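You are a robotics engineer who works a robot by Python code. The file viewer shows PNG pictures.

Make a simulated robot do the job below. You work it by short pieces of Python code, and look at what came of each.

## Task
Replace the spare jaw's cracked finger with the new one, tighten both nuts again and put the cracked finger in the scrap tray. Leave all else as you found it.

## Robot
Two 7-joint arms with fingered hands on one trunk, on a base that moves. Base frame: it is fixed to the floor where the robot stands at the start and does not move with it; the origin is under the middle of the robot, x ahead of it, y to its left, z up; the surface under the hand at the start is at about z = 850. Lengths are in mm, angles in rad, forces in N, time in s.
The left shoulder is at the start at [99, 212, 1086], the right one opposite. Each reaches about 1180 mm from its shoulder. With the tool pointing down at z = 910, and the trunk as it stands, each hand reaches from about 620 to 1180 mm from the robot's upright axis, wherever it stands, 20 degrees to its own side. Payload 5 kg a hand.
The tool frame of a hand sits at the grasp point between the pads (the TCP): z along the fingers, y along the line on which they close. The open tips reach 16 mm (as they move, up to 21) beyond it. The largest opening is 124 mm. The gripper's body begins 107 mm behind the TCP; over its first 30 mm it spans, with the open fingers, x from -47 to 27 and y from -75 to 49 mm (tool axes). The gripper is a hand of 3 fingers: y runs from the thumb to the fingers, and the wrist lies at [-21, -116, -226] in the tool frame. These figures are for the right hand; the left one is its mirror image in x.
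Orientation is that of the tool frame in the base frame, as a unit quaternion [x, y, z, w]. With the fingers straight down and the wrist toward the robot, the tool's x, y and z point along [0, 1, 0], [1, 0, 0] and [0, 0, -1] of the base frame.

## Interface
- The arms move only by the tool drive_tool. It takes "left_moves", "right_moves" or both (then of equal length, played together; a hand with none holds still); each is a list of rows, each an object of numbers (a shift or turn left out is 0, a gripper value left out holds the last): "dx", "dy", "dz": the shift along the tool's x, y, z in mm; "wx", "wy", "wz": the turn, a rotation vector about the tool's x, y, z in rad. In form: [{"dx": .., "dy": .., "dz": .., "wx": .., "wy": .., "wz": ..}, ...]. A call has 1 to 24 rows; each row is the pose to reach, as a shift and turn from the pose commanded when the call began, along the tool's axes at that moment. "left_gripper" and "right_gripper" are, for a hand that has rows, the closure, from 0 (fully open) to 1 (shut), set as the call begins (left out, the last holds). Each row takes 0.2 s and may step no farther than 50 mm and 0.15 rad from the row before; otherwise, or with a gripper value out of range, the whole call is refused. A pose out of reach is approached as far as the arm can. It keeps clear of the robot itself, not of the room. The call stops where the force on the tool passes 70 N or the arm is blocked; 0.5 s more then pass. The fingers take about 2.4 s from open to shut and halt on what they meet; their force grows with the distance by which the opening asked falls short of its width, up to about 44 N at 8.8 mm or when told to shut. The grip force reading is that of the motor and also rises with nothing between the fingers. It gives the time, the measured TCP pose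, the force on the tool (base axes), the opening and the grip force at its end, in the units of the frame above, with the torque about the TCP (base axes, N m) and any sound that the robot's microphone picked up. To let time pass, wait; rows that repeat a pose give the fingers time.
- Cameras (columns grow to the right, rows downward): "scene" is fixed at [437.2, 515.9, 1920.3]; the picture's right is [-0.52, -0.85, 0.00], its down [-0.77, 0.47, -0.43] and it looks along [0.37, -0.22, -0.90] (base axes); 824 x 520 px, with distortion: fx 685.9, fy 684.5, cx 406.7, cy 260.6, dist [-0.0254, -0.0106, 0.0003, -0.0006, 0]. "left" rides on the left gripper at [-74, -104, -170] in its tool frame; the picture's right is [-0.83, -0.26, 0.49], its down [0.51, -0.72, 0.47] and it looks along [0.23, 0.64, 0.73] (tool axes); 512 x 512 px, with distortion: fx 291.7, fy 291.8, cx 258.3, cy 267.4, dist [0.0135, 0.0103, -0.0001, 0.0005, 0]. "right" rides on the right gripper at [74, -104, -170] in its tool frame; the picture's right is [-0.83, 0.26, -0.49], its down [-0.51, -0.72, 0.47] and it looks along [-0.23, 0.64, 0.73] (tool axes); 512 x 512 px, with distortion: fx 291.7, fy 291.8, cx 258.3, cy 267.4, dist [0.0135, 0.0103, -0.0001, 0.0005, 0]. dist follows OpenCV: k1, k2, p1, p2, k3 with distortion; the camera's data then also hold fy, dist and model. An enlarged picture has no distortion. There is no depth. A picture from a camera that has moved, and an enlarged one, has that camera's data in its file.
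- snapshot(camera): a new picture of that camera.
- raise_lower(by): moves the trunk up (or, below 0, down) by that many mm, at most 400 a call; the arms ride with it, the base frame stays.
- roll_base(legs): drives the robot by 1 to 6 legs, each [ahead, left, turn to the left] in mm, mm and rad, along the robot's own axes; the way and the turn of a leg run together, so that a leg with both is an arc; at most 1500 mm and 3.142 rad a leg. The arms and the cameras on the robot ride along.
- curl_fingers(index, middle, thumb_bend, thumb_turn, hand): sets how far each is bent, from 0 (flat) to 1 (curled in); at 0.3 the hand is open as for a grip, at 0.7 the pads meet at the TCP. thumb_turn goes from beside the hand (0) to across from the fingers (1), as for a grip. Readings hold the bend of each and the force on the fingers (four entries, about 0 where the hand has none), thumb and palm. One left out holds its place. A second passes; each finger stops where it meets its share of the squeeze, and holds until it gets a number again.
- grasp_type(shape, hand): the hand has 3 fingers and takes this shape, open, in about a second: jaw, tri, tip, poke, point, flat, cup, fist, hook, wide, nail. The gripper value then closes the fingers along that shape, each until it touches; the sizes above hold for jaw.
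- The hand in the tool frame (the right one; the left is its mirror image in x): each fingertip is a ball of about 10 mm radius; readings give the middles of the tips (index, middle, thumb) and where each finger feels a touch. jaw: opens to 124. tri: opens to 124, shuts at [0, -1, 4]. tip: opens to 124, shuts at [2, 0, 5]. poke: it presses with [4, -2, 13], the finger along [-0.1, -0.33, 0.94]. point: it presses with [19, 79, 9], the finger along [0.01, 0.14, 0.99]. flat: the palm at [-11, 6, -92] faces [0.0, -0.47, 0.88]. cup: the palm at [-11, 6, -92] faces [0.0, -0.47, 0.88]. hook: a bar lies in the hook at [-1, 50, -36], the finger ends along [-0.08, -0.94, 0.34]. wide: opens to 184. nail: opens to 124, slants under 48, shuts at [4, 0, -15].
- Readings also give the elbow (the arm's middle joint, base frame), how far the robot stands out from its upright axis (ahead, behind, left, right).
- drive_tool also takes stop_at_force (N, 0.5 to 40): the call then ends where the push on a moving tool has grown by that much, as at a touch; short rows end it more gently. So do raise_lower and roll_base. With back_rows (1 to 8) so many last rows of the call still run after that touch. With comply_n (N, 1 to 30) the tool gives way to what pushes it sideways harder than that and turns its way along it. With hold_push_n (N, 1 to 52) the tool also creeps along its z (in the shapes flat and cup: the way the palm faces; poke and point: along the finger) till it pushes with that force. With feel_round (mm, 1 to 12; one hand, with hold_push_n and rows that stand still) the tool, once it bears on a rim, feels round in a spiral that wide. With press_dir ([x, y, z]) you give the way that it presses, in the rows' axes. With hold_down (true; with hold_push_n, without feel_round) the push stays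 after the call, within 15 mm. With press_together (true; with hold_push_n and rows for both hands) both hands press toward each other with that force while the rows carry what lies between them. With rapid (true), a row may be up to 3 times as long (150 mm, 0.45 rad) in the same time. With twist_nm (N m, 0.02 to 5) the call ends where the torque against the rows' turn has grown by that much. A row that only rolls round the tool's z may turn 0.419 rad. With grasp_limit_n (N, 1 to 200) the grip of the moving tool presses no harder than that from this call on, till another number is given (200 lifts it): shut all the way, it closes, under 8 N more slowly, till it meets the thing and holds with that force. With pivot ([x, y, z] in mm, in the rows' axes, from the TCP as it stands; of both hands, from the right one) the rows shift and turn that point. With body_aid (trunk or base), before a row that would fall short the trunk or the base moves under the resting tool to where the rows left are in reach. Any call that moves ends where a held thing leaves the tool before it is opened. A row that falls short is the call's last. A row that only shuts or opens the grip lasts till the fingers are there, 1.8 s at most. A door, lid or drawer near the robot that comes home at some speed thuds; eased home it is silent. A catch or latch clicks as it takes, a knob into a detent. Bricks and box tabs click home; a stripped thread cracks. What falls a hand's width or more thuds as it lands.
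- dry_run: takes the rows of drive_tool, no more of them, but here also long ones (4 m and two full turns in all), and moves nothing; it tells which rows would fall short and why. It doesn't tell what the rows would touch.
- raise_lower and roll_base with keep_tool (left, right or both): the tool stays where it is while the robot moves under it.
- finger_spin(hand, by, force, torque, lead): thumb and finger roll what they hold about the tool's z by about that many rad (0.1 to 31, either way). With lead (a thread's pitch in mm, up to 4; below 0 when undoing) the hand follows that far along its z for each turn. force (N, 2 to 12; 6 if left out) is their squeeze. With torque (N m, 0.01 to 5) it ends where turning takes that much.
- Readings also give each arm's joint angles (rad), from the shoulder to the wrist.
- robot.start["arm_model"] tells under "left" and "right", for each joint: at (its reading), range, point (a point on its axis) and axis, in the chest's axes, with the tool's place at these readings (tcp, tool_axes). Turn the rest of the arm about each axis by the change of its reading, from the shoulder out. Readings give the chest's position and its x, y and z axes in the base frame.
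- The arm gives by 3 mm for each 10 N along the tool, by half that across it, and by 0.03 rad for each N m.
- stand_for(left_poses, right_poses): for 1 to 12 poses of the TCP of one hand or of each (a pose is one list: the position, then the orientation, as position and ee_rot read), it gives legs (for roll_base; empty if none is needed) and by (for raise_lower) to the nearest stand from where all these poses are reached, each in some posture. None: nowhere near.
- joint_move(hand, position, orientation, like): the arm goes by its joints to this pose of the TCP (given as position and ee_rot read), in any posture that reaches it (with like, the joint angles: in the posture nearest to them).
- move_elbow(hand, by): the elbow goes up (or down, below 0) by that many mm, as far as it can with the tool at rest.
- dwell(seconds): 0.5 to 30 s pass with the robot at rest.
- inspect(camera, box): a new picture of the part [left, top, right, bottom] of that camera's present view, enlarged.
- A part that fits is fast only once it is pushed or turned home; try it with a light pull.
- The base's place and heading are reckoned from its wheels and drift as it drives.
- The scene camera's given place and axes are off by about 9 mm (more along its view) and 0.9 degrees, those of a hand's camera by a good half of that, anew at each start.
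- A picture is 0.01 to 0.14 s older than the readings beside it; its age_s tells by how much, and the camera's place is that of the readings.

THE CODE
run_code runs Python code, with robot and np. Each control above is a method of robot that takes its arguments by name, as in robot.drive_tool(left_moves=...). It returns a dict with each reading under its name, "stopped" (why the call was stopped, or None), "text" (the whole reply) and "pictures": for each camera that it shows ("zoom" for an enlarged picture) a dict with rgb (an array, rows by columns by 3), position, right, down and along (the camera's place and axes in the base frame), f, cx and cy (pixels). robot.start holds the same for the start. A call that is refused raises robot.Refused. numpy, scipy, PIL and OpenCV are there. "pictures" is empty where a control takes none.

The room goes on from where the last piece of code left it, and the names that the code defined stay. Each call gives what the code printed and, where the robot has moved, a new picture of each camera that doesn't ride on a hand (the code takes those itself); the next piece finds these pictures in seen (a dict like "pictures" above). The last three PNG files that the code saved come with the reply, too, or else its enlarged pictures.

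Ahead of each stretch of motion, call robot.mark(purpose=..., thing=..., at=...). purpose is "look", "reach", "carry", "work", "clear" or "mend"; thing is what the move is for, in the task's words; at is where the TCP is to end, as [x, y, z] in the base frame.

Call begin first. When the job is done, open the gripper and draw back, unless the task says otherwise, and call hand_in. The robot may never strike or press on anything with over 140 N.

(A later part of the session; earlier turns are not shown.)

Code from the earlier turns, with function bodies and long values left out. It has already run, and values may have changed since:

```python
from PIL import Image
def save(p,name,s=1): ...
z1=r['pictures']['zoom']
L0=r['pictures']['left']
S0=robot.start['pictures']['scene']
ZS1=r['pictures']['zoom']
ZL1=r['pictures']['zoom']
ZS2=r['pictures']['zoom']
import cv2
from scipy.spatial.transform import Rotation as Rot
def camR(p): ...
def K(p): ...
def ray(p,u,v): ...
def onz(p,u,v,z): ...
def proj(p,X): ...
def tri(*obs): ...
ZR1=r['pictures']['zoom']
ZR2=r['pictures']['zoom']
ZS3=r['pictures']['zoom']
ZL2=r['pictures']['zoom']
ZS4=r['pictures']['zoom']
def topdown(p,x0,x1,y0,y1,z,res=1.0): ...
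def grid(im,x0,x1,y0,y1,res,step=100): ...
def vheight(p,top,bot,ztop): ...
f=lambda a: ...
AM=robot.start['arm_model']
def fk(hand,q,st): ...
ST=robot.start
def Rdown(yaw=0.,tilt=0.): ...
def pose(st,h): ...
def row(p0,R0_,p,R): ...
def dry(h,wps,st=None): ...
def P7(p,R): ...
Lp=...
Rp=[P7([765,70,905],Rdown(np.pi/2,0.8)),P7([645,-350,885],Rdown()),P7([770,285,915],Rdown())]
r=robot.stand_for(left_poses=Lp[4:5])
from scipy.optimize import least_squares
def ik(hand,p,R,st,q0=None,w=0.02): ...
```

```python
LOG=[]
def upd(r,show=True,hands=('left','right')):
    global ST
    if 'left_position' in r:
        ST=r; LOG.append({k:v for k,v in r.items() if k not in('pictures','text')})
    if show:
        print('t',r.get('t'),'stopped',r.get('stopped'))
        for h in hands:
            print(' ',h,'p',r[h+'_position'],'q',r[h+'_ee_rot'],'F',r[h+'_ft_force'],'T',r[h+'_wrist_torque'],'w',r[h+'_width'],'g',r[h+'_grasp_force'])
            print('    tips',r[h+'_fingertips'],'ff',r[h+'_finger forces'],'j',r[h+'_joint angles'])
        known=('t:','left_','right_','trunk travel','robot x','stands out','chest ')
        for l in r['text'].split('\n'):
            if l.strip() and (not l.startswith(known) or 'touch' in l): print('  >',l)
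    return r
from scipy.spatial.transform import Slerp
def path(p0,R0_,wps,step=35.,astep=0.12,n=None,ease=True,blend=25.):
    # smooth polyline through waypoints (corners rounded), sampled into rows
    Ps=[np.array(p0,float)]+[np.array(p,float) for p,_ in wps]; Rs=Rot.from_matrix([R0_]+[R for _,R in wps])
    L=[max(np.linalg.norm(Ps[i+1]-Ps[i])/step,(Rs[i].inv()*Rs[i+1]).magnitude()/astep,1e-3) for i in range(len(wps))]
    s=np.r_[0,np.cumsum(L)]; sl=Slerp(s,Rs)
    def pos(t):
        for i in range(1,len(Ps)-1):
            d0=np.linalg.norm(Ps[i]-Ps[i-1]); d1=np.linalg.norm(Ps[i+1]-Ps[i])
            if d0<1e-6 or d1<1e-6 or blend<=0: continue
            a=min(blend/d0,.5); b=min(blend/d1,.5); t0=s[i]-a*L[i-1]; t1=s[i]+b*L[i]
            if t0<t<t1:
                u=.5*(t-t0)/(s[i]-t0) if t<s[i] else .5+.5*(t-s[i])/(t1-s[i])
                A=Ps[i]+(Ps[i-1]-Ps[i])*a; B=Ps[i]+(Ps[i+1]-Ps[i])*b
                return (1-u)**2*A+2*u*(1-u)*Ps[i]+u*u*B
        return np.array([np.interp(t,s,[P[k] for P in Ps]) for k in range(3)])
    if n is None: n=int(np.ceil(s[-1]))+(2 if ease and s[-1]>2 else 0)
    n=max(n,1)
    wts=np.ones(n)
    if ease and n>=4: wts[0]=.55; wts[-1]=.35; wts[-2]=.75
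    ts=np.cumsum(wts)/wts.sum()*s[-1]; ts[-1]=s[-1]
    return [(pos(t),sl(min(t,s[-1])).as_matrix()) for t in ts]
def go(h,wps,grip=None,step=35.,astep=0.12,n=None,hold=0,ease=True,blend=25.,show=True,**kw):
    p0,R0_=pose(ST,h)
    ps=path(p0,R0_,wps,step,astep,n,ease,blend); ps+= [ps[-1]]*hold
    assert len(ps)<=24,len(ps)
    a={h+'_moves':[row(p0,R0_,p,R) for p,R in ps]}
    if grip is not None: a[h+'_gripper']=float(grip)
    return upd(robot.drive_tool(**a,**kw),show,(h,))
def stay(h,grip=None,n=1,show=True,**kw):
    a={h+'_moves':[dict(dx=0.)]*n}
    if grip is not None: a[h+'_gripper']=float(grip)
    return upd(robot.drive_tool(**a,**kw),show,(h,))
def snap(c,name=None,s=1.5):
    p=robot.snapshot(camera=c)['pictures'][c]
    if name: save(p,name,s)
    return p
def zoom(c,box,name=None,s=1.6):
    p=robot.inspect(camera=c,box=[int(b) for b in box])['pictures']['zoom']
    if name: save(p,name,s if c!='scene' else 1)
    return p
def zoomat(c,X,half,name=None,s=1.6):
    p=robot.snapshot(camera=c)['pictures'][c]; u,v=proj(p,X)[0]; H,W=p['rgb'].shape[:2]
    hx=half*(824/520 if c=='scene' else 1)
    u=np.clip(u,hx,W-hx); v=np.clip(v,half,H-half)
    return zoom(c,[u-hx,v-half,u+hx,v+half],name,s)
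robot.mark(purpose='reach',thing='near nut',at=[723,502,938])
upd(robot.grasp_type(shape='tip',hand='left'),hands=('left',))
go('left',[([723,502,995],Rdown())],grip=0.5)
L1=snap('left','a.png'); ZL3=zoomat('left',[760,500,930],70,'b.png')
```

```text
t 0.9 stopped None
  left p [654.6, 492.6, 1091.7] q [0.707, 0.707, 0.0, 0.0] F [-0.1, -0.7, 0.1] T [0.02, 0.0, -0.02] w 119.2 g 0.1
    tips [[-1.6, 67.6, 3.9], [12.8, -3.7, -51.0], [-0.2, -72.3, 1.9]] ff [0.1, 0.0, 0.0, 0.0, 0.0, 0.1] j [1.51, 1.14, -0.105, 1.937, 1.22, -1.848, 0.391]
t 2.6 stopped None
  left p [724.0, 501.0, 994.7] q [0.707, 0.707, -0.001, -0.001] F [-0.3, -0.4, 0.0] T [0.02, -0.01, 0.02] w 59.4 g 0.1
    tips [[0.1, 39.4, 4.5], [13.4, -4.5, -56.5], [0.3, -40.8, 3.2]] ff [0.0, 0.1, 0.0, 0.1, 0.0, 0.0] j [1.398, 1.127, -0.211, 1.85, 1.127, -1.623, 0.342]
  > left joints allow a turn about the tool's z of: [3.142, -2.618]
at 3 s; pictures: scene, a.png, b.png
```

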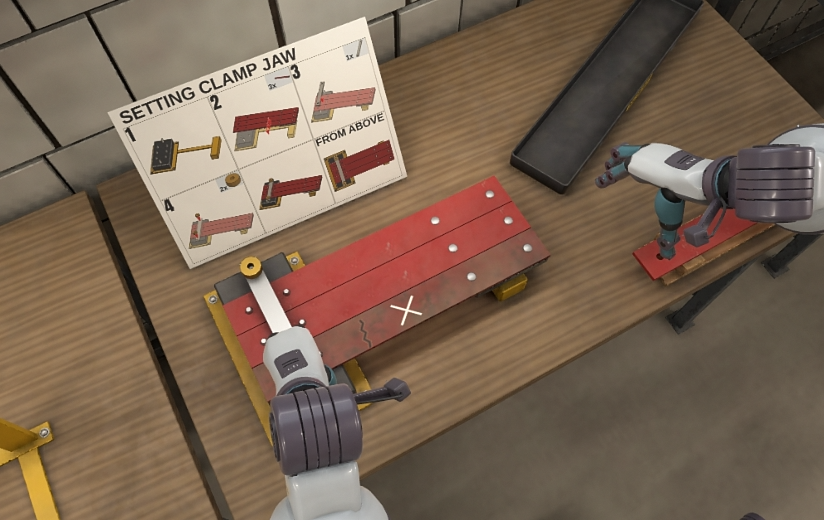

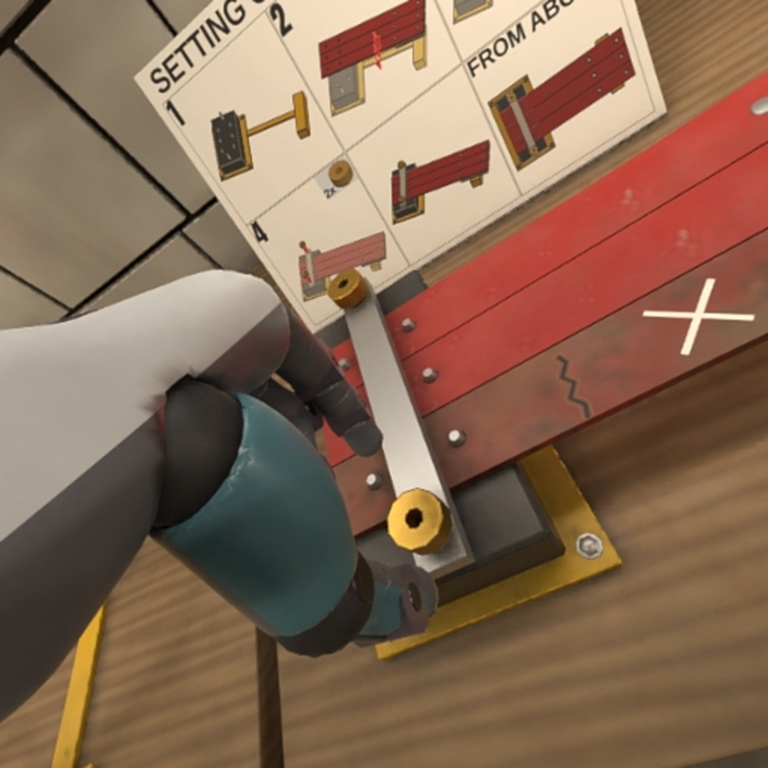

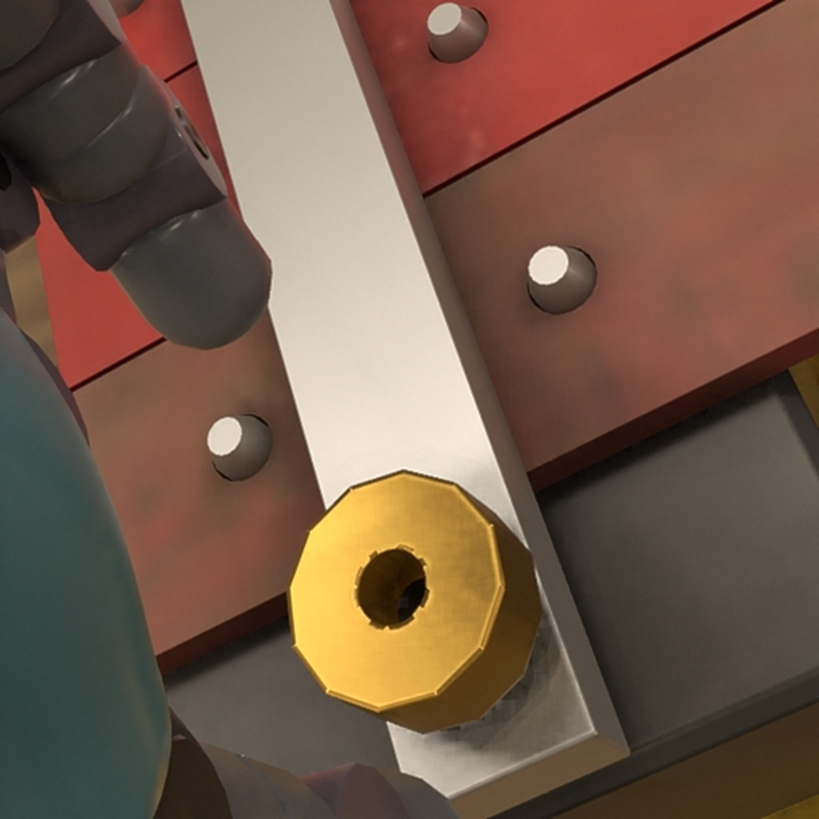

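```python
ZL4=zoom('left',[200,160,340,300],'a.png')
ZS5=zoom('scene',[195,235,355,345],'b.png')
ZL5=zoom('left',[330,150,512,400],'c.png')
ST1=ST
print(proj(ZL3,np.array(ST['left_position'])+pose(ST,'left')[1]@np.array(ST['left_fingertips'][0]))*1.6)
```

```text
[[207.59 241.38]]
at 3 s; pictures: a.png, b.png, c.png
```

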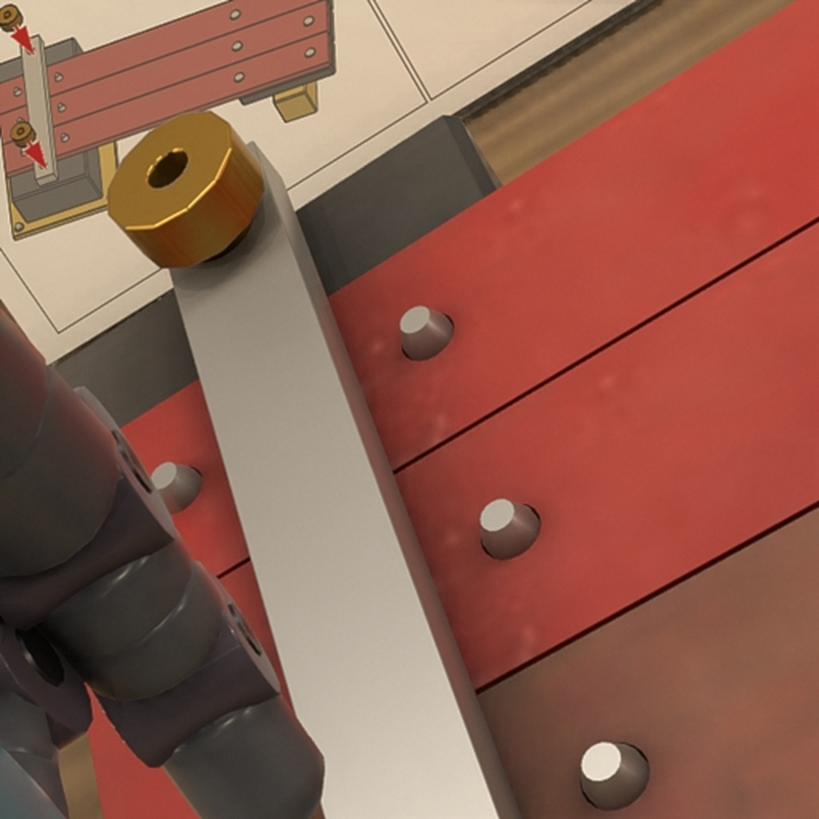

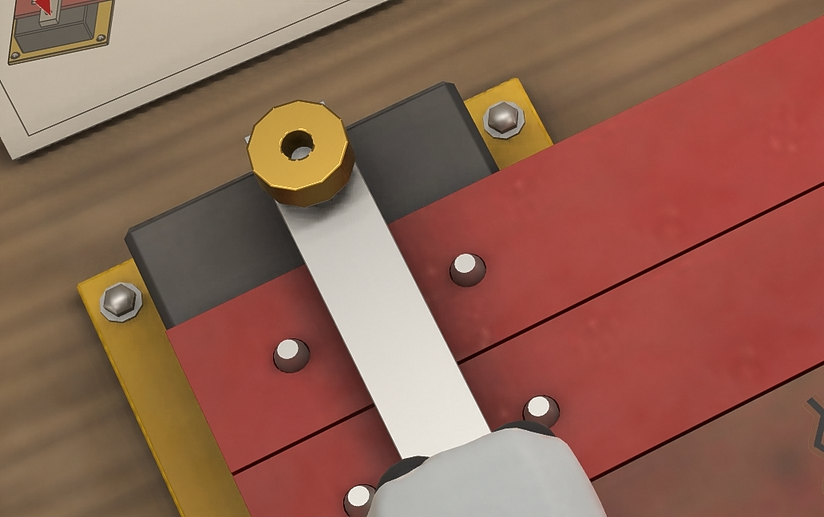

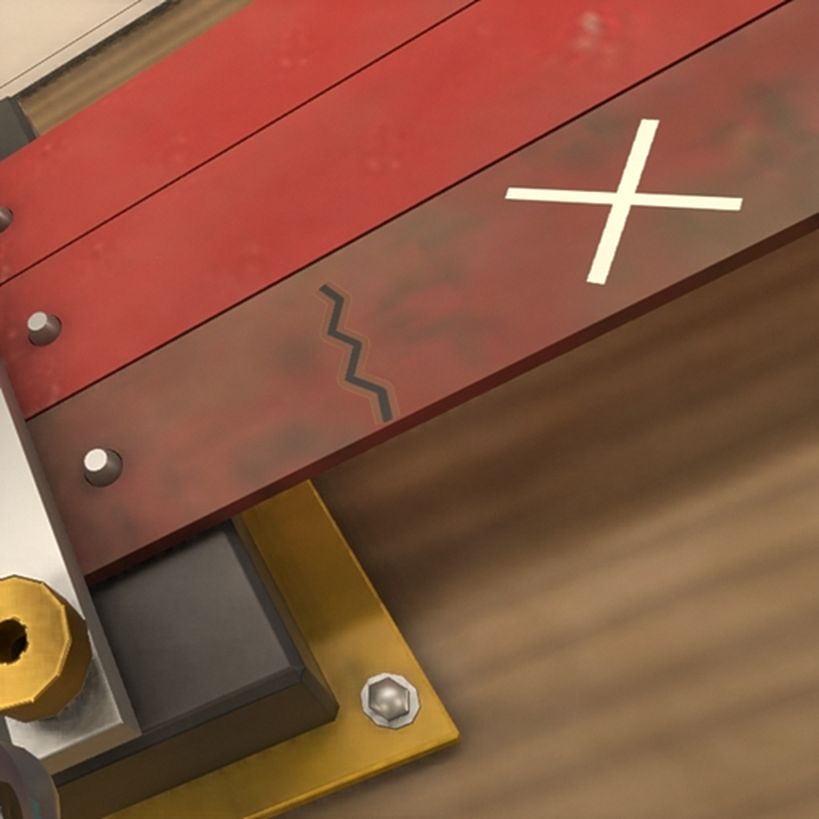

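```python
OBS=[]  # (pic,cam,name,u,v,sigma in px)
def add(p,cam,s,sig,**kw):
    for k,(u,v) in kw.items(): OBS.append((p,cam,k,(u+.5)/s-.5,(v+.5)/s-.5,sig/s))
add(ZS1,'scene',1,1.5,nutF=(253,100),pA2=(369.5,182),pB2=(420,280),pB1=(297,341),pC1=(345,446),pA1=(247,241),cross=(755,243),boltFR=(395,81),boltFL=(131,207),cAB=(208,326),cBC=(258,430),crk0=(606,275),crk1=(639,361))
add(ZS5,'scene',1,1.5,nutF=(297,145),pA2=(464.5,263.5),pA1=(287,349),pB2=(538.5,405.5),pB1=(358,496),cAB=(233,473))
add(ZL1,'left',1.6,1.5,nutF=(180,104),pA2=(301,180),pB2=(343,276),pB1=(208,352),pC1=(245,467),pC2=(394,390),nutN=(327,522),cBC=(164,450),crk0=(574,250),crk1=(620,355),boltNR=(627,578),boltNL=(269,742))
add(ZL2,'left',1.6,2,nutN=(263,310),pC1=(34.5,157),barNR=(500,480))
add(ZL3,'left',1.6,2,nutN=(392,588),pC1=(224,435),pC2=(547.5,264.5),pB2=(444,19),barNR=(595,735))
add(ZL4,'left',1.6,2,nutF=(167,169),pA2=(414.5,319),pB2=(497,515),pC2=(600,761),pA1=(164,475))
add(ZL5,'left',1.6,1.5,cross=(624,199),pC2=(96,460),pB2=(37,322),crk0=(321,287),crk1=(388,420),boltNR=(390,701))
add(L0,'left',1.5,1.2,cross=(624,344),rA1=(677,193),rB1=(722.5,224),signBR=(621,179),signTL=(207,150))
add(L1,'left',1.5,1.2,signBR=(667,113),signTL=(135,77))
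add(z1,'scene',1,1.5,signBR=(692,320),signTL=(122,197))
add(ZS3,'scene',1.3,1.5,rA1=(221,480),rB1=(259.5,538),rC1=(299,599.5),rA2=(338,423),rB2=(378,479.5),rC2=(419,538),tA=(347,383),tC=(468,553),signBR=(161,384))
add(ZR2,'right',1.6,2,rA1=(395,74),rB1=(284,155),rC1=(145,255),rA2=(654,247),rB2=(577,341),rC2=(481,456),tA=(742,250),tC=(506,572),signBR=(588,77))
add(ZS1,'scene',1,2,boltNR=(626,513))
add(ZS2,'scene',1,2,nw1=(182,328),nw2=(248,417))
add(ZR1,'right',1.6,2,nw1=(189,353),nw2=(110,566))
KNOWN={}; 
def addtip(p,cam,st,idx,u,v,s,sig_mm=1.5,h=None):
    h=h or cam; pp,RR=pose(st,h); nm='tip%d'%len(KNOWN); KNOWN[nm]=(pp+RR@np.array(st[h+'_fingertips'][idx]),np.ones(3)*sig_mm)
    add(p,cam,s,4,**{nm:(u,v)})
addtip(ZL3,'left',ST1,0,207,286,1.6,2.5)
COR={c:np.zeros(6) for c in('scene','left','right')}
def cor(p,cam,C=None):
    c=(C or COR)[cam]; R=camR(p); q=dict(p); Rn=R@Rot.from_rotvec(c[3:]).as_matrix()
    q['position']=np.array(p['position'])+R@c[:3]; q['right'],q['down'],q['along']=Rn.T; return q
SAMEZ=[['pA1','pA2','pB1','pB2','pC1','pC2'],['nutF','nutN'],['rA1','rA2','rB1','rB2','rC1','rC2'],['boltFR','boltFL','boltNR','boltNL'],['cAB','cBC','cross','crk0','crk1','tA','tC'],['nw1','nw2']]
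PT={}
def BA(verbose=True):
    names=sorted({o[2] for o in OBS}); X0=[]
    for n_ in names:
        ob=[(cor(o[0],o[1]),o[3],o[4]) for o in OBS if o[2]==n_]
        if n_ in KNOWN: X0.append(KNOWN[n_][0])
        elif n_ in PT: X0.append(PT[n_])
        else:
            cen=np.array([o[0]['position'] for o in ob])
            X0.append(tri(*ob)[0] if np.ptp(cen,axis=0).max()>150 else onz(*ob[0],915))
    cams=['scene','left','right']; pics={}
    for i,o in enumerate(OBS): pics.setdefault(id(o[0]),[]).append(i)
    ix={n_:i for i,n_ in enumerate(names)}
    stk={}
    for ids in pics.values():
        o=OBS[ids[0]]
        if o[1]!='scene': stk.setdefault((o[1],tuple(np.round(o[0]['position'],0))),len(stk))
    X0=np.array(X0); ns=len(stk)
    def res(x,full=False):
        C={c:x[6*i:6*i+6]*[1,1,1,.001,.001,.001] for i,c in enumerate(cams)}; E=x[18:18+6*ns].reshape(-1,6); X=x[18+6*ns:].reshape(-1,3); out=[]; per=np.zeros(len(OBS))
        for ids in pics.values():
            o=OBS[ids[0]]; cc=C[o[1]]
            if o[1]!='scene': cc=cc+E[stk[(o[1],tuple(np.round(o[0]['position'],0)))]]*[1,1,1,.001,.001,.001]
            q=cor(o[0],o[1],{o[1]:cc}); uv=proj(q,X[[ix[OBS[i][2]] for i in ids]])
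            e=(uv-np.array([OBS[i][3:5] for i in ids]))/np.array([OBS[i][5] for i in ids])[:,None]; out.append(e.ravel()); per[ids]=np.linalg.norm(e,axis=1)
        out.append(x[:6]/[5,5,8,9,9,9]); out.append(x[6:12]/[3,3,4.5,5.5,5.5,5.5]); out.append(x[12:18]/[3,3,4.5,5.5,5.5,5.5])
        out.append((E/[.25,.25,.25,.7,.7,.7]).ravel())
        for g in SAMEZ:
            z=np.array([X[ix[n_],2] for n_ in g if n_ in ix]); out.append((z-z.mean())/.25)
        for n_,(P,sg) in KNOWN.items():
            if n_ in ix: out.append((X[ix[n_]]-P)/sg)
        out.append(((X-X0)/300).ravel())
        return (C,X,per) if full else np.concatenate(out)
    x0=np.r_[np.concatenate([COR[c]/[1,1,1,.001,.001,.001] for c in cams]),np.zeros(6*ns),X0.ravel()]
    s=least_squares(res,x0,loss='soft_l1',f_scale=2.,max_nfev=40)
    C,X,per=res(s.x,True); COR.update(C); PT.update({n_:X[i] for n_,i in ix.items()})
    cov=np.linalg.inv(s.jac.T@s.jac); sd=np.sqrt(np.diag(cov))[18+6*ns:].reshape(-1,3)
    if verbose:
        for c in cams: print(c,COR[c][:3],COR[c][3:]*1000)
        print('rms',np.sqrt((per**2).mean()),[(OBS[i][1],OBS[i][2],round(per[i],1)) for i in np.argsort(-per)[:6]])
        for n_ in names: print(n_,PT[n_].round(1),sd[ix[n_]].round(1))
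BA()
```

```text
scene [ 2.35 -0.85 -4.32] [-1.82 -6.4  -8.95]
left [ 2.23 -3.85  3.29] [-0.49 -4.27  1.62]
right [-3.12 -3.76 -6.77] [ 2.52 -6.14 -2.09]
rms 0.5764470001980322 [('left', 'signBR', np.float64(1.4)), ('scene', 'boltNR', np.float64(1.3)), ('left', 'pC2', np.float64(1.3)), ('scene', 'cross', np.float64(1.2)), ('scene', 'pB1', np.float64(1.2)), ('scene', 'pA2', np.float64(1.2))]
barNR [703.1 487.4 934.8] [3.  2.3 4.6]
boltFL [975.4 573.4 861.2] [4.7 2.8 6.2]
boltFR [970.  422.7 861.2] [4.6 2.5 6.2]
boltNL [706.4 582.2 861.2] [3.5 3.3 6.2]
boltNR [701.7 431.6 861.2] [3.2 2.2 6.2]
cAB [870.7 563.2 918.6] [3.5 2.6 3.9]
cBC [812.  565.1 918.7] [3.3 2.5 3.9]
crk0 [796.  387.2 918.6] [3.2 2.1 3.9]
crk1 [749.1 394.4 918.6] [3.  2.1 3.9]
cross [772.5 315.4 918.6] [3.1 2.1 3.9]
nutF [949.1 494.6 954.9] [3.7 2.4 3.7]
nutN [726.3 501.1 954.9] [2.9 2.2 3.7]
nw1 [674.8 -66.9 899.8] [3.7 4.4 8.3]
nw2 [618.2 -64.9 899.8] [3.3 4.4 8.3]
pA1 [898.2 528.8 925.3] [3.6 2.4 3.8]
pA2 [895.8 464.2 925.3] [3.5 2.3 3.8]
pB1 [839.6 530.7 925.3] [3.3 2.4 3.8]
pB2 [837.1 466.1 925.3] [3.3 2.2 3.8]
pC1 [781.  532.4 925.3] [3.1 2.4 3.8]
pC2 [778.4 467.8 925.3] [3.1 2.2 3.8]
rA1 [886.4 193.  919. ] [3.7 2.4 4. ]
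rA2 [882.5  85.7 919. ] [3.9 2.7 4. ]
rB1 [828.  194.9 918.9] [3.5 2.3 4. ]
rB2 [823.9  87.5 919. ] [3.6 2.6 4. ]
rC1 [769.4 196.7 919. ] [3.3 2.3 4. ]
rC2 [765.6  89.6 919. ] [3.4 2.6 4. ]
signBR [1022.   167.9  853.6] [4.5 2.7 4.4]
signTL [1197.8  572.5 1116.4] [5.3 3.1 3.6]
tA [909.1  58.1 918.6] [4.  2.8 3.9]
tC [735.6  64.3 918.6] [3.3 2.6 3.9]
tip0 [761.7 500.6 988.6] [2.3 2.  2.4]
at 3 s; pictures: none, as the robot has not moved
```

```python
go('left',[([726.5,501,950],Rdown())],grip=0.6,step=15,stop_at_force=6)
ST2=ST
ZL6=zoomat('left',[735,500,945],65,'a.png')
```

```text
t 4.8 stopped None
  left p [726.6, 502.6, 950.0] q [0.707, 0.707, -0.001, -0.001] F [0.1, 0.2, -0.1] T [0.02, -0.01, 0.01] w 46.9 g 0.1
    tips [[-1.3, 34.3, 5.2], [12.8, -4.3, -55.7], [-0.2, -35.6, 3.9]] ff [0.0, 0.1, 0.0, 0.0, 0.0, 0.0] j [1.286, 1.136, -0.188, 1.868, 1.105, -1.541, 0.349]
  > left joints allow a turn about the tool's z of: [3.142, -2.618]
at 5 s; pictures: scene, a.png
```

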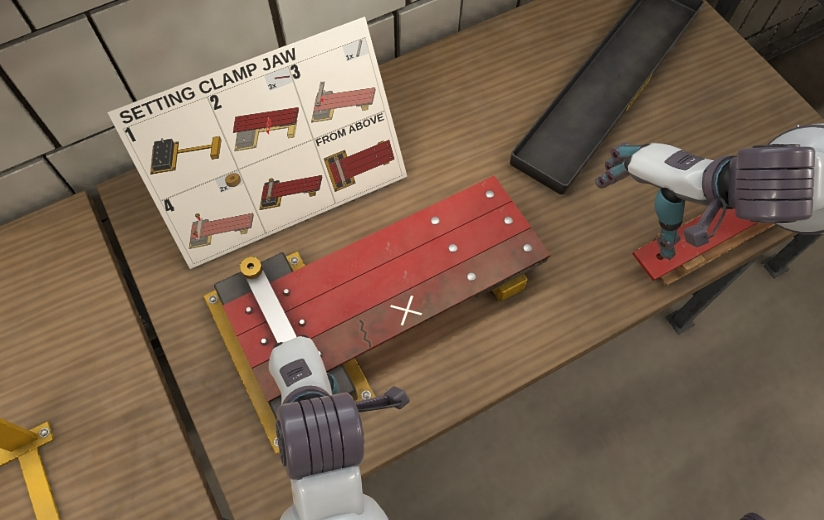

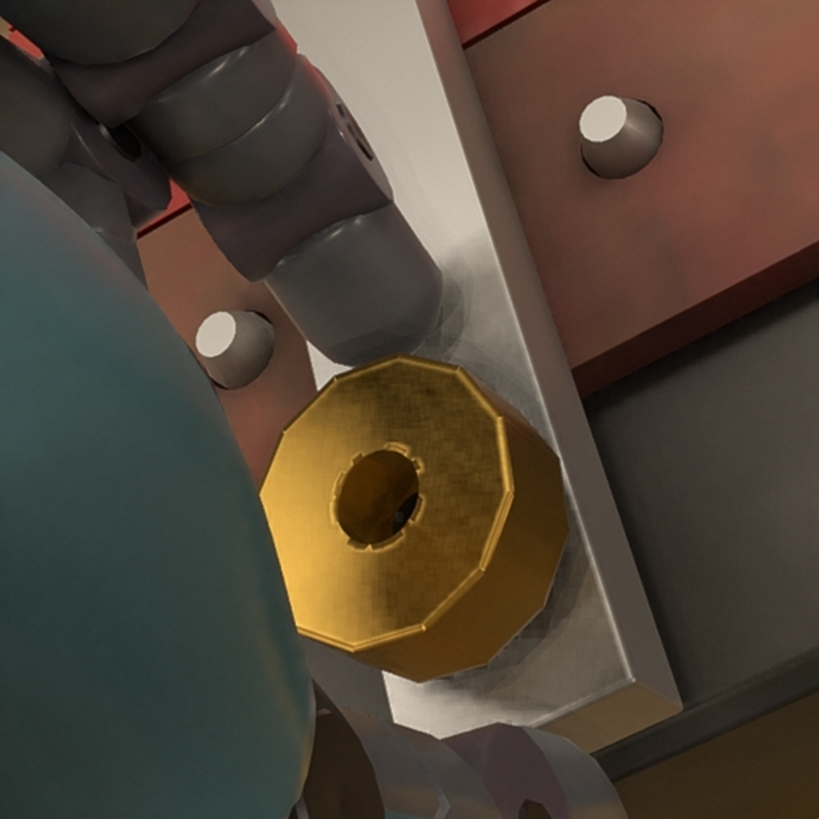

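```python
add(ZL6,'left',1.6,2.5,nutN=(379,496),pC1=(215,333),pC2=(602.5,118.5),barNR=(634,680))
addtip(ZL6,'left',ST2,0,370,296,1.6,2.5)
BA()
```

```text
scene [ 1.26 -0.98 -5.88] [-1.26 -5.62 -8.91]
left [ 0.38 -4.35  3.76] [-0.84 -0.83  1.19]
right [-2.48 -3.91 -6.76] [ 2.37 -5.43 -1.93]
rms 0.5674236069106641 [('left', 'signBR', np.float64(1.4)), ('scene', 'boltNR', np.float64(1.4)), ('left', 'pC2', np.float64(1.3)), ('scene', 'cross', np.float64(1.3)), ('scene', 'pB1', np.float64(1.2)), ('scene', 'pA2', np.float64(1.1))]
barNR [704.8 488.2 932.5] [2.8 2.  4.2]
boltFL [976.5 573.5 860.8] [4.4 2.5 6.1]
boltFR [971.1 422.6 860.8] [4.3 2.2 6.1]
boltNL [707.1 582.3 860.8] [3.3 3.  6.1]
boltNR [702.4 431.7 860.8] [3.  1.9 6.1]
cAB [871.6 563.4 918.5] [3.2 2.2 3.7]
cBC [812.7 565.3 918.5] [3.1 2.2 3.7]
crk0 [796.8 387.2 918.5] [2.9 1.8 3.7]
crk1 [749.9 394.4 918.5] [2.8 1.8 3.7]
cross [773.4 315.2 918.5] [2.9 1.8 3.7]
nutF [950.7 494.8 953.9] [3.4 2.1 3.4]
nutN [727.5 501.7 953.9] [2.7 1.9 3.4]
nw1 [675.2 -67.6 900.2] [3.6 4.2 8.2]
nw2 [618.5 -65.5 900.2] [3.2 4.2 8.2]
pA1 [899.4 528.9 924.7] [3.3 2.1 3.5]
pA2 [896.9 464.3 924.7] [3.2 2.  3.5]
pB1 [840.7 530.9 924.7] [3.  2.1 3.5]
pB2 [838.2 466.2 924.7] [3.  1.9 3.5]
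pC1 [782.  532.7 924.7] [2.8 2.  3.5]
pC2 [779.5 468.1 924.7] [2.8 1.9 3.5]
rA1 [887.3 192.5 918.9] [3.5 2.1 3.8]
rA2 [883.4  85.1 918.9] [3.7 2.4 3.8]
rB1 [828.8 194.4 918.9] [3.3 2.1 3.8]
rB2 [824.7  86.8 918.9] [3.4 2.3 3.8]
rC1 [770.1 196.3 918.9] [3.1 2.1 3.8]
rC2 [766.2  89.  918.9] [3.2 2.3 3.8]
signBR [1022.9  167.2  853.6] [4.3 2.4 4.2]
signTL [1200.6  573.  1115.2] [4.9 2.9 3.3]
tA [910.1  57.4 918.4] [3.8 2.5 3.7]
tC [736.3  63.6 918.5] [3.1 2.4 3.7]
tip0 [762.2 500.8 989. ] [2.  1.7 2.2]
tip1 [759.6 500.3 943.3] [2.  1.7 2.2]
at 5 s; pictures: none, as the robot has not moved
```

```python
robot.mark(purpose='work',thing='near nut',at=[727,502,950])
r=stay('left',grip=1.0,n=3,grasp_limit_n=30)
ZL7=zoomat('left',[735,500,945],65,'a.png'); ST3=ST
```

```text
t 6.9 stopped None
  left p [727.1, 502.4, 950.1] q [0.706, 0.708, 0.001, 0.0] F [2.8, -0.3, -0.3] T [-0.01, -0.08, 0.05] w 22.6 g 29.3
    tips [[-9.1, 21.2, 6.0], [12.6, -4.2, -68.7], [1.3, -21.9, 3.0]] ff [26.3, 0.1, 0.0, 0.1, 23.3, 0.1] j [1.285, 1.136, -0.188, 1.869, 1.103, -1.538, 0.351]
  > left_touch: [[-4.6, 16.0, 6.4], -, [4.1, -14.7, 3.0]]
  > left joints allow a turn about the tool's z of: [3.142, -2.618]
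at 7 s; pictures: scene, a.png
```

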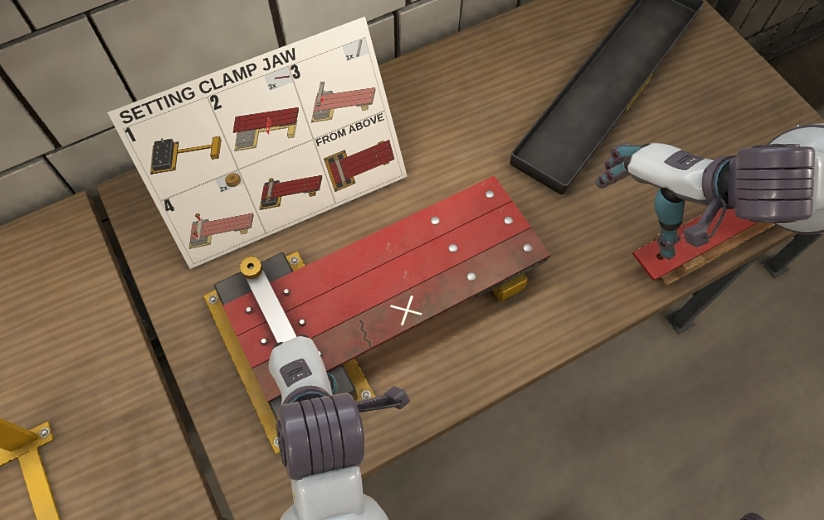

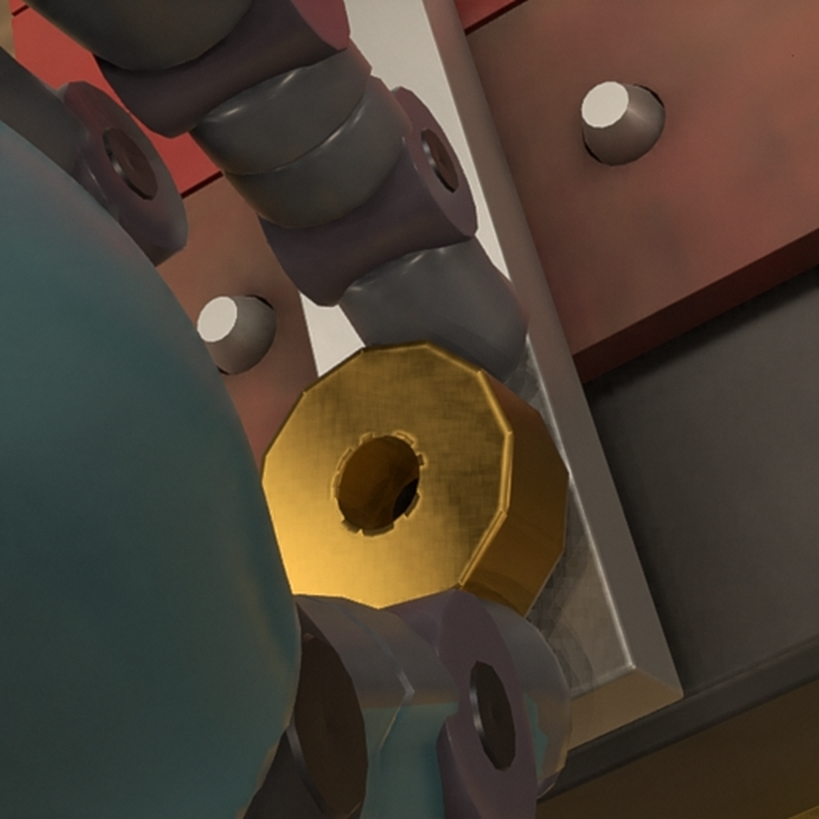

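```python
r=upd(robot.finger_spin(hand='left',by=-6.28,lead=-1.5,force=7),hands=('left',))
ZL8=zoomat('left',[735,500,945],65,'a.png'); ST4=ST
```

```text
t 47.4 stopped the force on the tool passed its limit at 77 N (the readings are from after the stop); the commanded pose is now the measured one
  left p [721.2, 497.6, 926.4] q [0.94, 0.341, -0.026, 0.007] F [-0.2, 2.3, 8.8] T [-0.07, -0.17, 0.06] w 49.9 g 0.1
    tips [[-0.2, 34.3, 4.6], [13.1, -4.3, -57.7], [-0.2, -36.9, 3.8]] ff [3.6, 6.0, 0.0, 0.0, 0.0, 0.0] j [2.498, 1.34, -1.819, 1.571, 2.089, -1.147, -0.723]
  > left_touch: [[-0.1, 37.4, 12.9], [14.6, 7.2, -29.5], -]
  > stops so far: 1, the hardest at 77 N
  > stopped: the force on the tool passed its limit at 77 N (the readings are from after the stop); the commanded pose is now the measured one
  > fingers rolled: -5.411
  > strokes: 3
at 47 s; hardest force stop 77 N; pictures: scene, a.png
```

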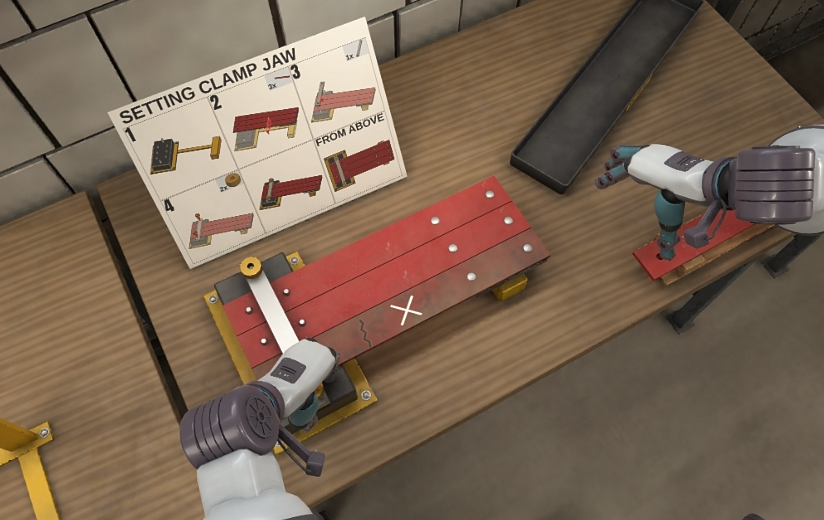

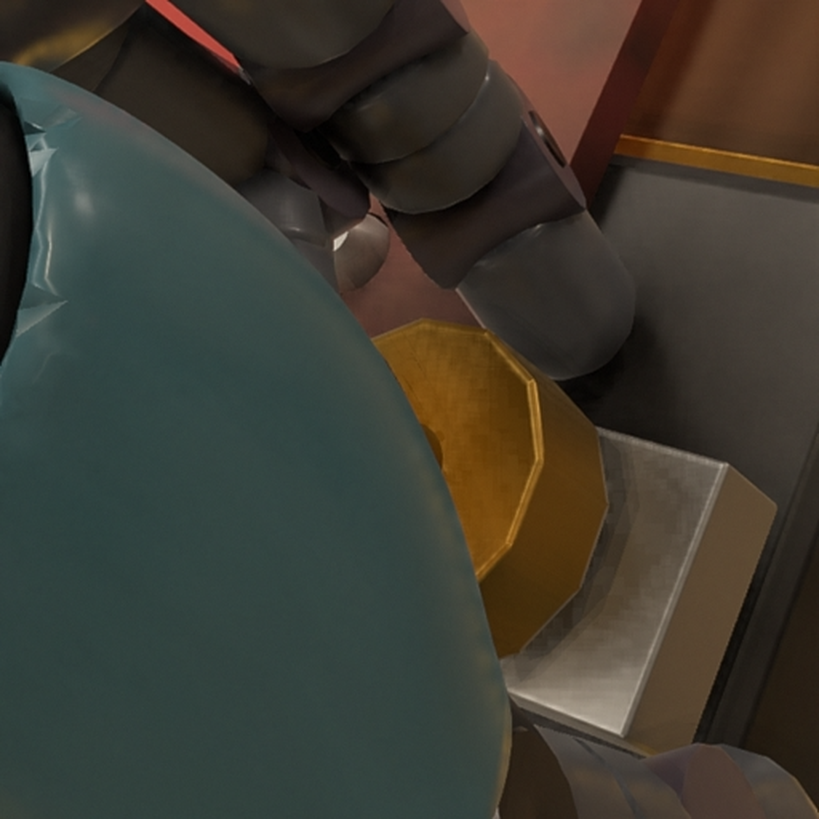

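```python
p,R=pose(ST,'left'); print(R, ST['chest position'],ST['chest axes'],ST['left_elbow'])
print('index touch',p+R@[-0.1,37.4,12.9],'middle touch',p+R@[14.6,7.2,-29.5])
print('nut in tool',R.T@(np.array([727.7,502.1,955])-p))
print([ (p+R@np.array(t)).round(1) for t in ST['left_fingertips']])
print(ST['text'])
q=np.array(ST['left_joint angles'])
for yaw in np.arange(-0.9,-2.3,-0.3):
    q,*e=ik('left',np.array([727.7,502.1,951]),Rdown(yaw),ST,q); print(round(yaw,1),q,e)
q=np.array(ST['left_joint angles'])
for yaw in np.arange(-0.9,3.0,0.3):
    q,*e=ik('left',np.array([727.7,502.1,951]),Rdown(yaw),ST,q); print(round(yaw,1),q,e)
print()
q=np.array(ST3['left_joint angles'])
for yaw in np.arange(0,3.0,0.3):
    q,*e=ik('left',np.array([727.7,502.1,951]),Rdown(yaw),ST,q); print(round(yaw,1),q,e)
q=np.array(ST3['left_joint angles'])
for yaw in np.arange(0,-2.0,-0.3):
    q,*e=ik('left',np.array([727.7,502.1,951]),Rdown(yaw),ST,q); print(round(yaw,1),q,e)
snap('left','a.png'); zoom('scene',[195,290,405,460],'b.png');
```

```text
[[ 0.77  0.64 -0.04]
 [ 0.64 -0.77 -0.03]
 [-0.05 -0.   -1.  ]] [79.1, -0.5, 1104.9] [[0.8113, 0.0009, -0.5846], [-0.0006, 1.0, 0.0007], [0.5846, -0.0003, 0.8113]] [236.3, 670.5, 1126.5]
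index touch [744.53 468.43 913.35] middle touch [738.3  502.33 955.04]
nut in tool [  6.33   0.58 -28.98]
[array([742.8, 471. , 921.7]), array([731. , 511.1, 983.3]), array([697.2, 525.7, 922.8])]
t: 47.4
left_position: [721.2, 497.6, 926.4]
left_ee_rot: [0.94, 0.341, -0.026, 0.007]
left_ft_force: [-0.2, 2.3, 8.8]
left_wrist_torque: [-0.07, -0.17, 0.06]
left_width: 49.9
left_grasp_force: 0.1
left_shape: tip
left_bend: [0.54, 0.93, 0.54, 1.0]
left_finger forces: [3.6, 6.0, 0.0, 0.0, 0.0, 0.0]
left_fingertips: [[-0.2, 34.3, 4.6], [13.1, -4.3, -57.7], [-0.2, -36.9, 3.8]]
left_touch: [[-0.1, 37.4, 12.9], [14.6, 7.2, -29.5], -]
left_joint angles: [2.498, 1.34, -1.819, 1.571, 2.089, -1.147, -0.723]
left_elbow: [236.3, 670.5, 1126.5]
right_position: [691.6, -34.0, 1040.8]
right_ee_rot: [0.707, 0.707, 0.0, 0.001]
right_ft_force: [0.0, -0.2, 0.7]
right_wrist_torque: [0.02, -0.02, 0.04]
right_width: 123.5
right_grasp_force: 0.1
right_shape: jaw
right_bend: [0.3, 0.3, 0.3, 0.97]
right_finger forces: [0.1, 0.0, 0.1, 0.1, 0.1, 0.0]
right_fingertips: [[9.7, 70.9, 3.6], [-16.4, 70.8, 4.9], [0.2, -71.7, 2.2]]
right_joint angles: [1.977, 0.506, -0.902, 2.066, 0.946, -2.0, 1.161]
right_elbow: [524.5, -417.3, 1020.2]
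trunk travel left (down, up): [-283.0, 281.0]
robot x, y, heading: [-2.3, 1.5, 0.0]
stands out: [787.0, 297.0, 759.0, 510.0]
chest position: [79.1, -0.5, 1104.9]
chest axes: [[0.8113, 0.0009, -0.5846], [-0.0006, 1.0, 0.0007], [0.5846, -0.0003, 0.8113]]
stops so far: 1, the hardest at 77 N
stopped: the force on the tool passed its limit at 77 N (the readings are from after the stop); the commanded pose is now the measured one
fingers rolled: -5.411
strokes: 3
-0.9 [ 2.53  1.33 -1.8   1.56  2.07 -1.17 -0.75] [np.float64(0.0), 0.0, array([ 236.,  668., 1133.])]
-1.2 [ 2.48  1.27 -1.77  1.44  2.21 -1.33 -1.08] [np.float64(0.0), 0.0, array([ 266.,  657., 1137.])]
-1.5 [ 2.45  1.19 -1.75  1.33  2.28 -1.51 -1.36] [np.float64(0.0), 0.0, array([ 300.,  643., 1140.])]
-1.8 [ 2.43  1.11 -1.74  1.23  2.3  -1.69 -1.62] [np.float64(0.0), 0.0, array([ 333.,  625., 1144.])]
-2.1 [ 2.41  1.04 -1.74  1.16  2.28 -1.86 -1.87] [np.float64(0.0), 0.0, array([ 363.,  606., 1147.])]
-0.9 [ 2.53  1.33 -1.8   1.56  2.07 -1.17 -0.75] [np.float64(0.0), 0.0, array([ 236.,  668., 1133.])]
-0.6 [ 2.56  1.38 -1.82  1.68  1.86 -1.06 -0.36] [np.float64(0.0), 0.0, array([ 213.,  675., 1129.])]
-0.3 [ 2.58  1.41 -1.83  1.78  1.61 -1.03  0.07] [np.float64(0.0), 0.0, array([ 200.,  678., 1126.])]
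-0.0 [ 2.59  1.41 -1.83  1.86  1.37 -1.09  0.5 ] [np.float64(0.0), 0.0, array([ 200.,  678., 1127.])]
0.3 [ 2.59  1.39 -1.84  1.91  1.19 -1.23  0.88] [np.float64(0.0), 0.0, array([ 211.,  675., 1132.])]
0.6 [ 2.59  1.33 -1.85  1.93  1.09 -1.4   1.22] [np.float64(0.0), 0.0, array([ 234.,  668., 1141.])]
0.9 [ 2.59  1.26 -1.86  1.91  1.07 -1.58  1.51] [np.float64(0.0), 0.0, array([ 262.,  657., 1152.])]
1.2 [ 2.58  1.19 -1.86  1.86  1.09 -1.76  1.79] [np.float64(0.0), 0.0, array([ 294.,  642., 1162.])]
1.5 [ 2.56  1.12 -1.86  1.78  1.17 -1.91  2.05] [np.float64(0.0), 0.0, array([ 324.,  626., 1169.])]
1.8 [ 2.59  1.04 -1.94  1.69  1.31 -2.    2.31] [np.float64(0.0), 0.0, array([ 350.,  607., 1187.])]
2.1 [ 2.7   0.95 -2.13  1.57  1.53 -2.    2.57] [np.float64(0.0), 0.0, array([ 370.,  582., 1225.])]
2.4 [ 2.74  0.87 -2.25  1.46  1.74 -2.    2.8 ] [np.float64(0.0), 0.0, array([ 388.,  559., 1246.])]
2.7 [ 2.81  0.77 -2.46  1.34  2.01 -1.94  2.99] [np.float64(0.0), 0.0, array([ 403.,  529., 1279.])]

0.0 [ 1.28  1.13 -0.2   1.86  1.1  -1.53  0.34] [np.float64(0.0), 0.0, array([251., 641., 948.])]
0.3 [ 1.31  1.1  -0.24  1.91  0.91 -1.65  0.64] [np.float64(0.0), 0.0, array([264., 634., 943.])]
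0.6 [ 1.37  1.05 -0.3   1.93  0.74 -1.82  0.9 ] [np.float64(0.0), 0.0, array([288., 621., 935.])]
0.9 [ 1.45  1.01 -0.39  1.91  0.63 -2.    1.15] [np.float64(0.0), 0.0, array([314., 609., 937.])]
1.2 [ 1.88  1.15 -0.99  1.86  0.84 -2.    1.62] [np.float64(0.0), 0.0, array([ 314.,  635., 1043.])]
1.5 [ 2.34  1.13 -1.59  1.78  1.08 -2.    2.  ] [np.float64(0.0), 0.0, array([ 329.,  629., 1128.])]
1.8 [ 2.59  1.04 -1.94  1.69  1.31 -2.    2.31] [np.float64(0.0), 0.0, array([ 350.,  607., 1187.])]
2.1 [ 2.7   0.95 -2.13  1.57  1.53 -2.    2.57] [np.float64(0.0), 0.0, array([ 370.,  582., 1225.])]
2.4 [ 2.74  0.87 -2.25  1.46  1.74 -2.    2.8 ] [np.float64(0.0), 0.0, array([ 388.,  559., 1246.])]
2.7 [ 2.81  0.77 -2.46  1.34  2.01 -1.94  2.99] [np.float64(0.0), 0.0, array([ 403.,  529., 1279.])]
0.0 [ 1.28  1.13 -0.2   1.86  1.1  -1.53  0.34] [np.float64(0.0), 0.0, array([251., 641., 948.])]
-0.3 [ 1.28  1.11 -0.16  1.78  1.27 -1.5   0.01] [np.float64(0.0), 0.0, array([255., 638., 943.])]
-0.6 [ 1.33  1.07 -0.16  1.68  1.42 -1.56 -0.32] [np.float64(0.0), 0.0, array([273., 629., 938.])]
-0.9 [ 1.41  1.02 -0.19  1.56  1.54 -1.68 -0.62] [np.float64(0.0), 0.0, array([300., 616., 937.])]
-1.2 [ 1.5   0.97 -0.24  1.44  1.62 -1.83 -0.9 ] [np.float64(0.0), 0.0, array([330., 601., 942.])]
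-1.5 [ 1.59  0.92 -0.3   1.33  1.66 -2.   -1.15] [np.float64(0.0), 0.0, array([361., 584., 951.])]
-1.8 [ 1.8   1.   -0.7   1.23  1.88 -2.   -1.44] [np.float64(0.0), 0.0, array([ 363.,  601., 1013.])]
at 47 s; pictures: a.png, b.png
```

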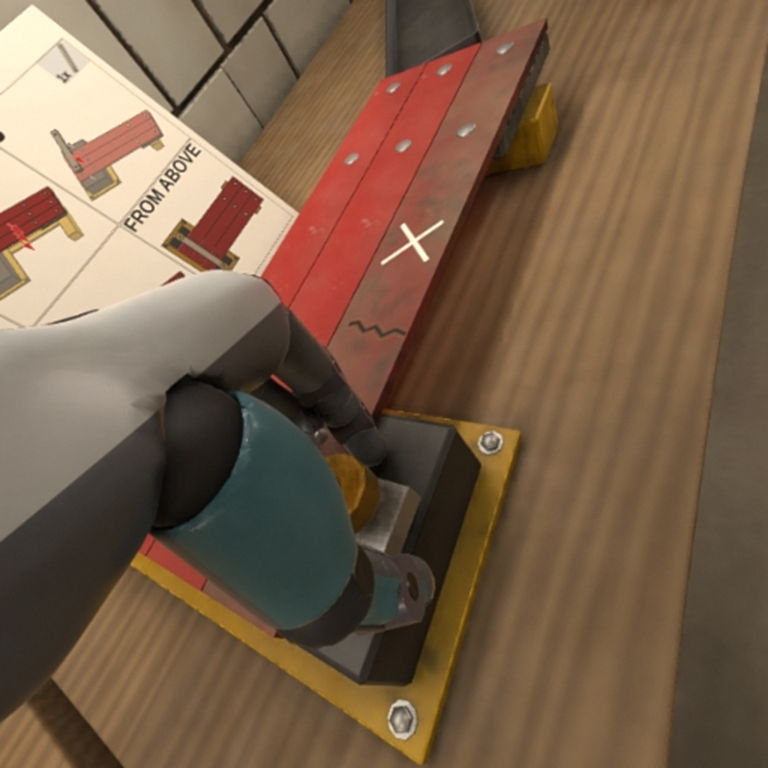

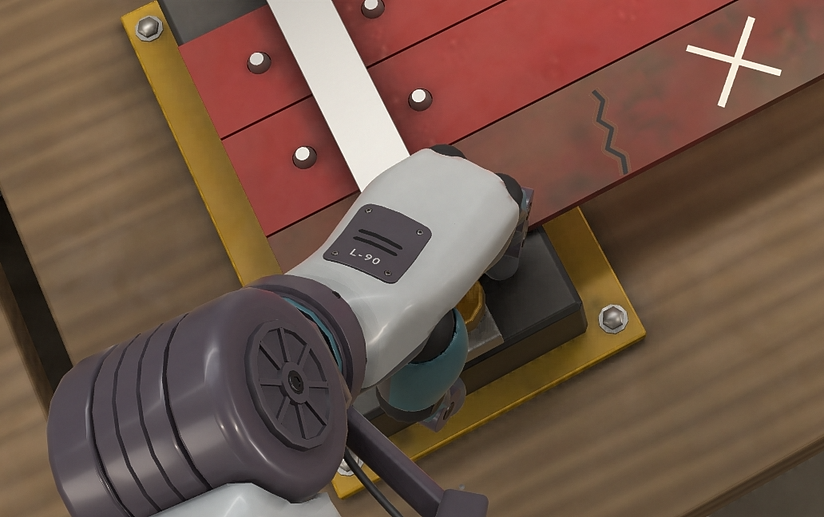

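```python
L2=snap('left')
robot.mark(purpose='mend',thing='near nut',at=[728,502,968])
p,R=pose(ST,'left')
go('left',[(p+[1,1,14],R),([727.7,502.1,968],Rdown(-1.1))],step=10,astep=0.08,blend=8)
upd(robot.grasp_type(shape='tri',hand='left'),hands=('left',))
robot.mark(purpose='reach',thing='near nut',at=[728,502,952])
go('left',[([727.7,502.1,966],Rdown(-1.7))],grip=0.58,astep=0.1)
ST5=ST
L3=snap('left','a.png'); ZL9=zoomat('left',[735,500,945],70,'b.png')
```

```text
t 49.9 stopped None
  left p [730.8, 500.3, 962.5] q [0.972, 0.235, -0.005, -0.007] F [0.7, 0.2, -0.3] T [0.03, -0.01, 0.04] w 50.7 g 0.1
    tips [[-0.3, 35.7, 4.8], [12.8, -3.9, -56.6], [-0.2, -36.9, 3.8]] ff [0.0, 0.1, 0.0, 0.0, 0.0, 0.1] j [2.485, 1.279, -1.756, 1.475, 2.152, -1.295, -0.949]
  > left joints allow a turn about the tool's z of: [2.094, -3.84]
  > stops so far: 1, the hardest at 77 N
t 50.8 stopped None
  left p [730.8, 500.4, 962.3] q [0.972, 0.235, -0.005, -0.007] F [-0.3, -0.3, 0.2] T [-0.04, 0.03, 0.0] w 115.2 g 0.0
    tips [[-10.5, 68.1, 4.2], [13.3, 65.5, 4.9], [0.2, -72.8, 1.8]] ff [0.1, 0.1, 0.0, 0.1, 0.0, 0.0] j [2.485, 1.279, -1.756, 1.475, 2.152, -1.295, -0.949]
  > stops so far: 1, the hardest at 77 N
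t 53.3 stopped None
  left p [726.5, 503.2, 965.2] q [0.998, -0.066, -0.001, 0.0] F [-0.5, -0.6, 1.4] T [0.02, 0.01, 0.01] w 51.2 g 0.1
    tips [[-11.7, 36.1, 6.0], [11.7, 34.2, 4.8], [0.0, -37.9, 3.7]] ff [0.0, 0.0, 0.1, 0.0, 0.0, 0.1] j [2.403, 1.14, -1.688, 1.262, 2.281, -1.66, -1.52]
  > left joints allow a turn about the tool's z of: [1.396, -4.363]
  > stops so far: 1, the hardest at 77 N
at 53 s; pictures: scene, a.png, b.png
```

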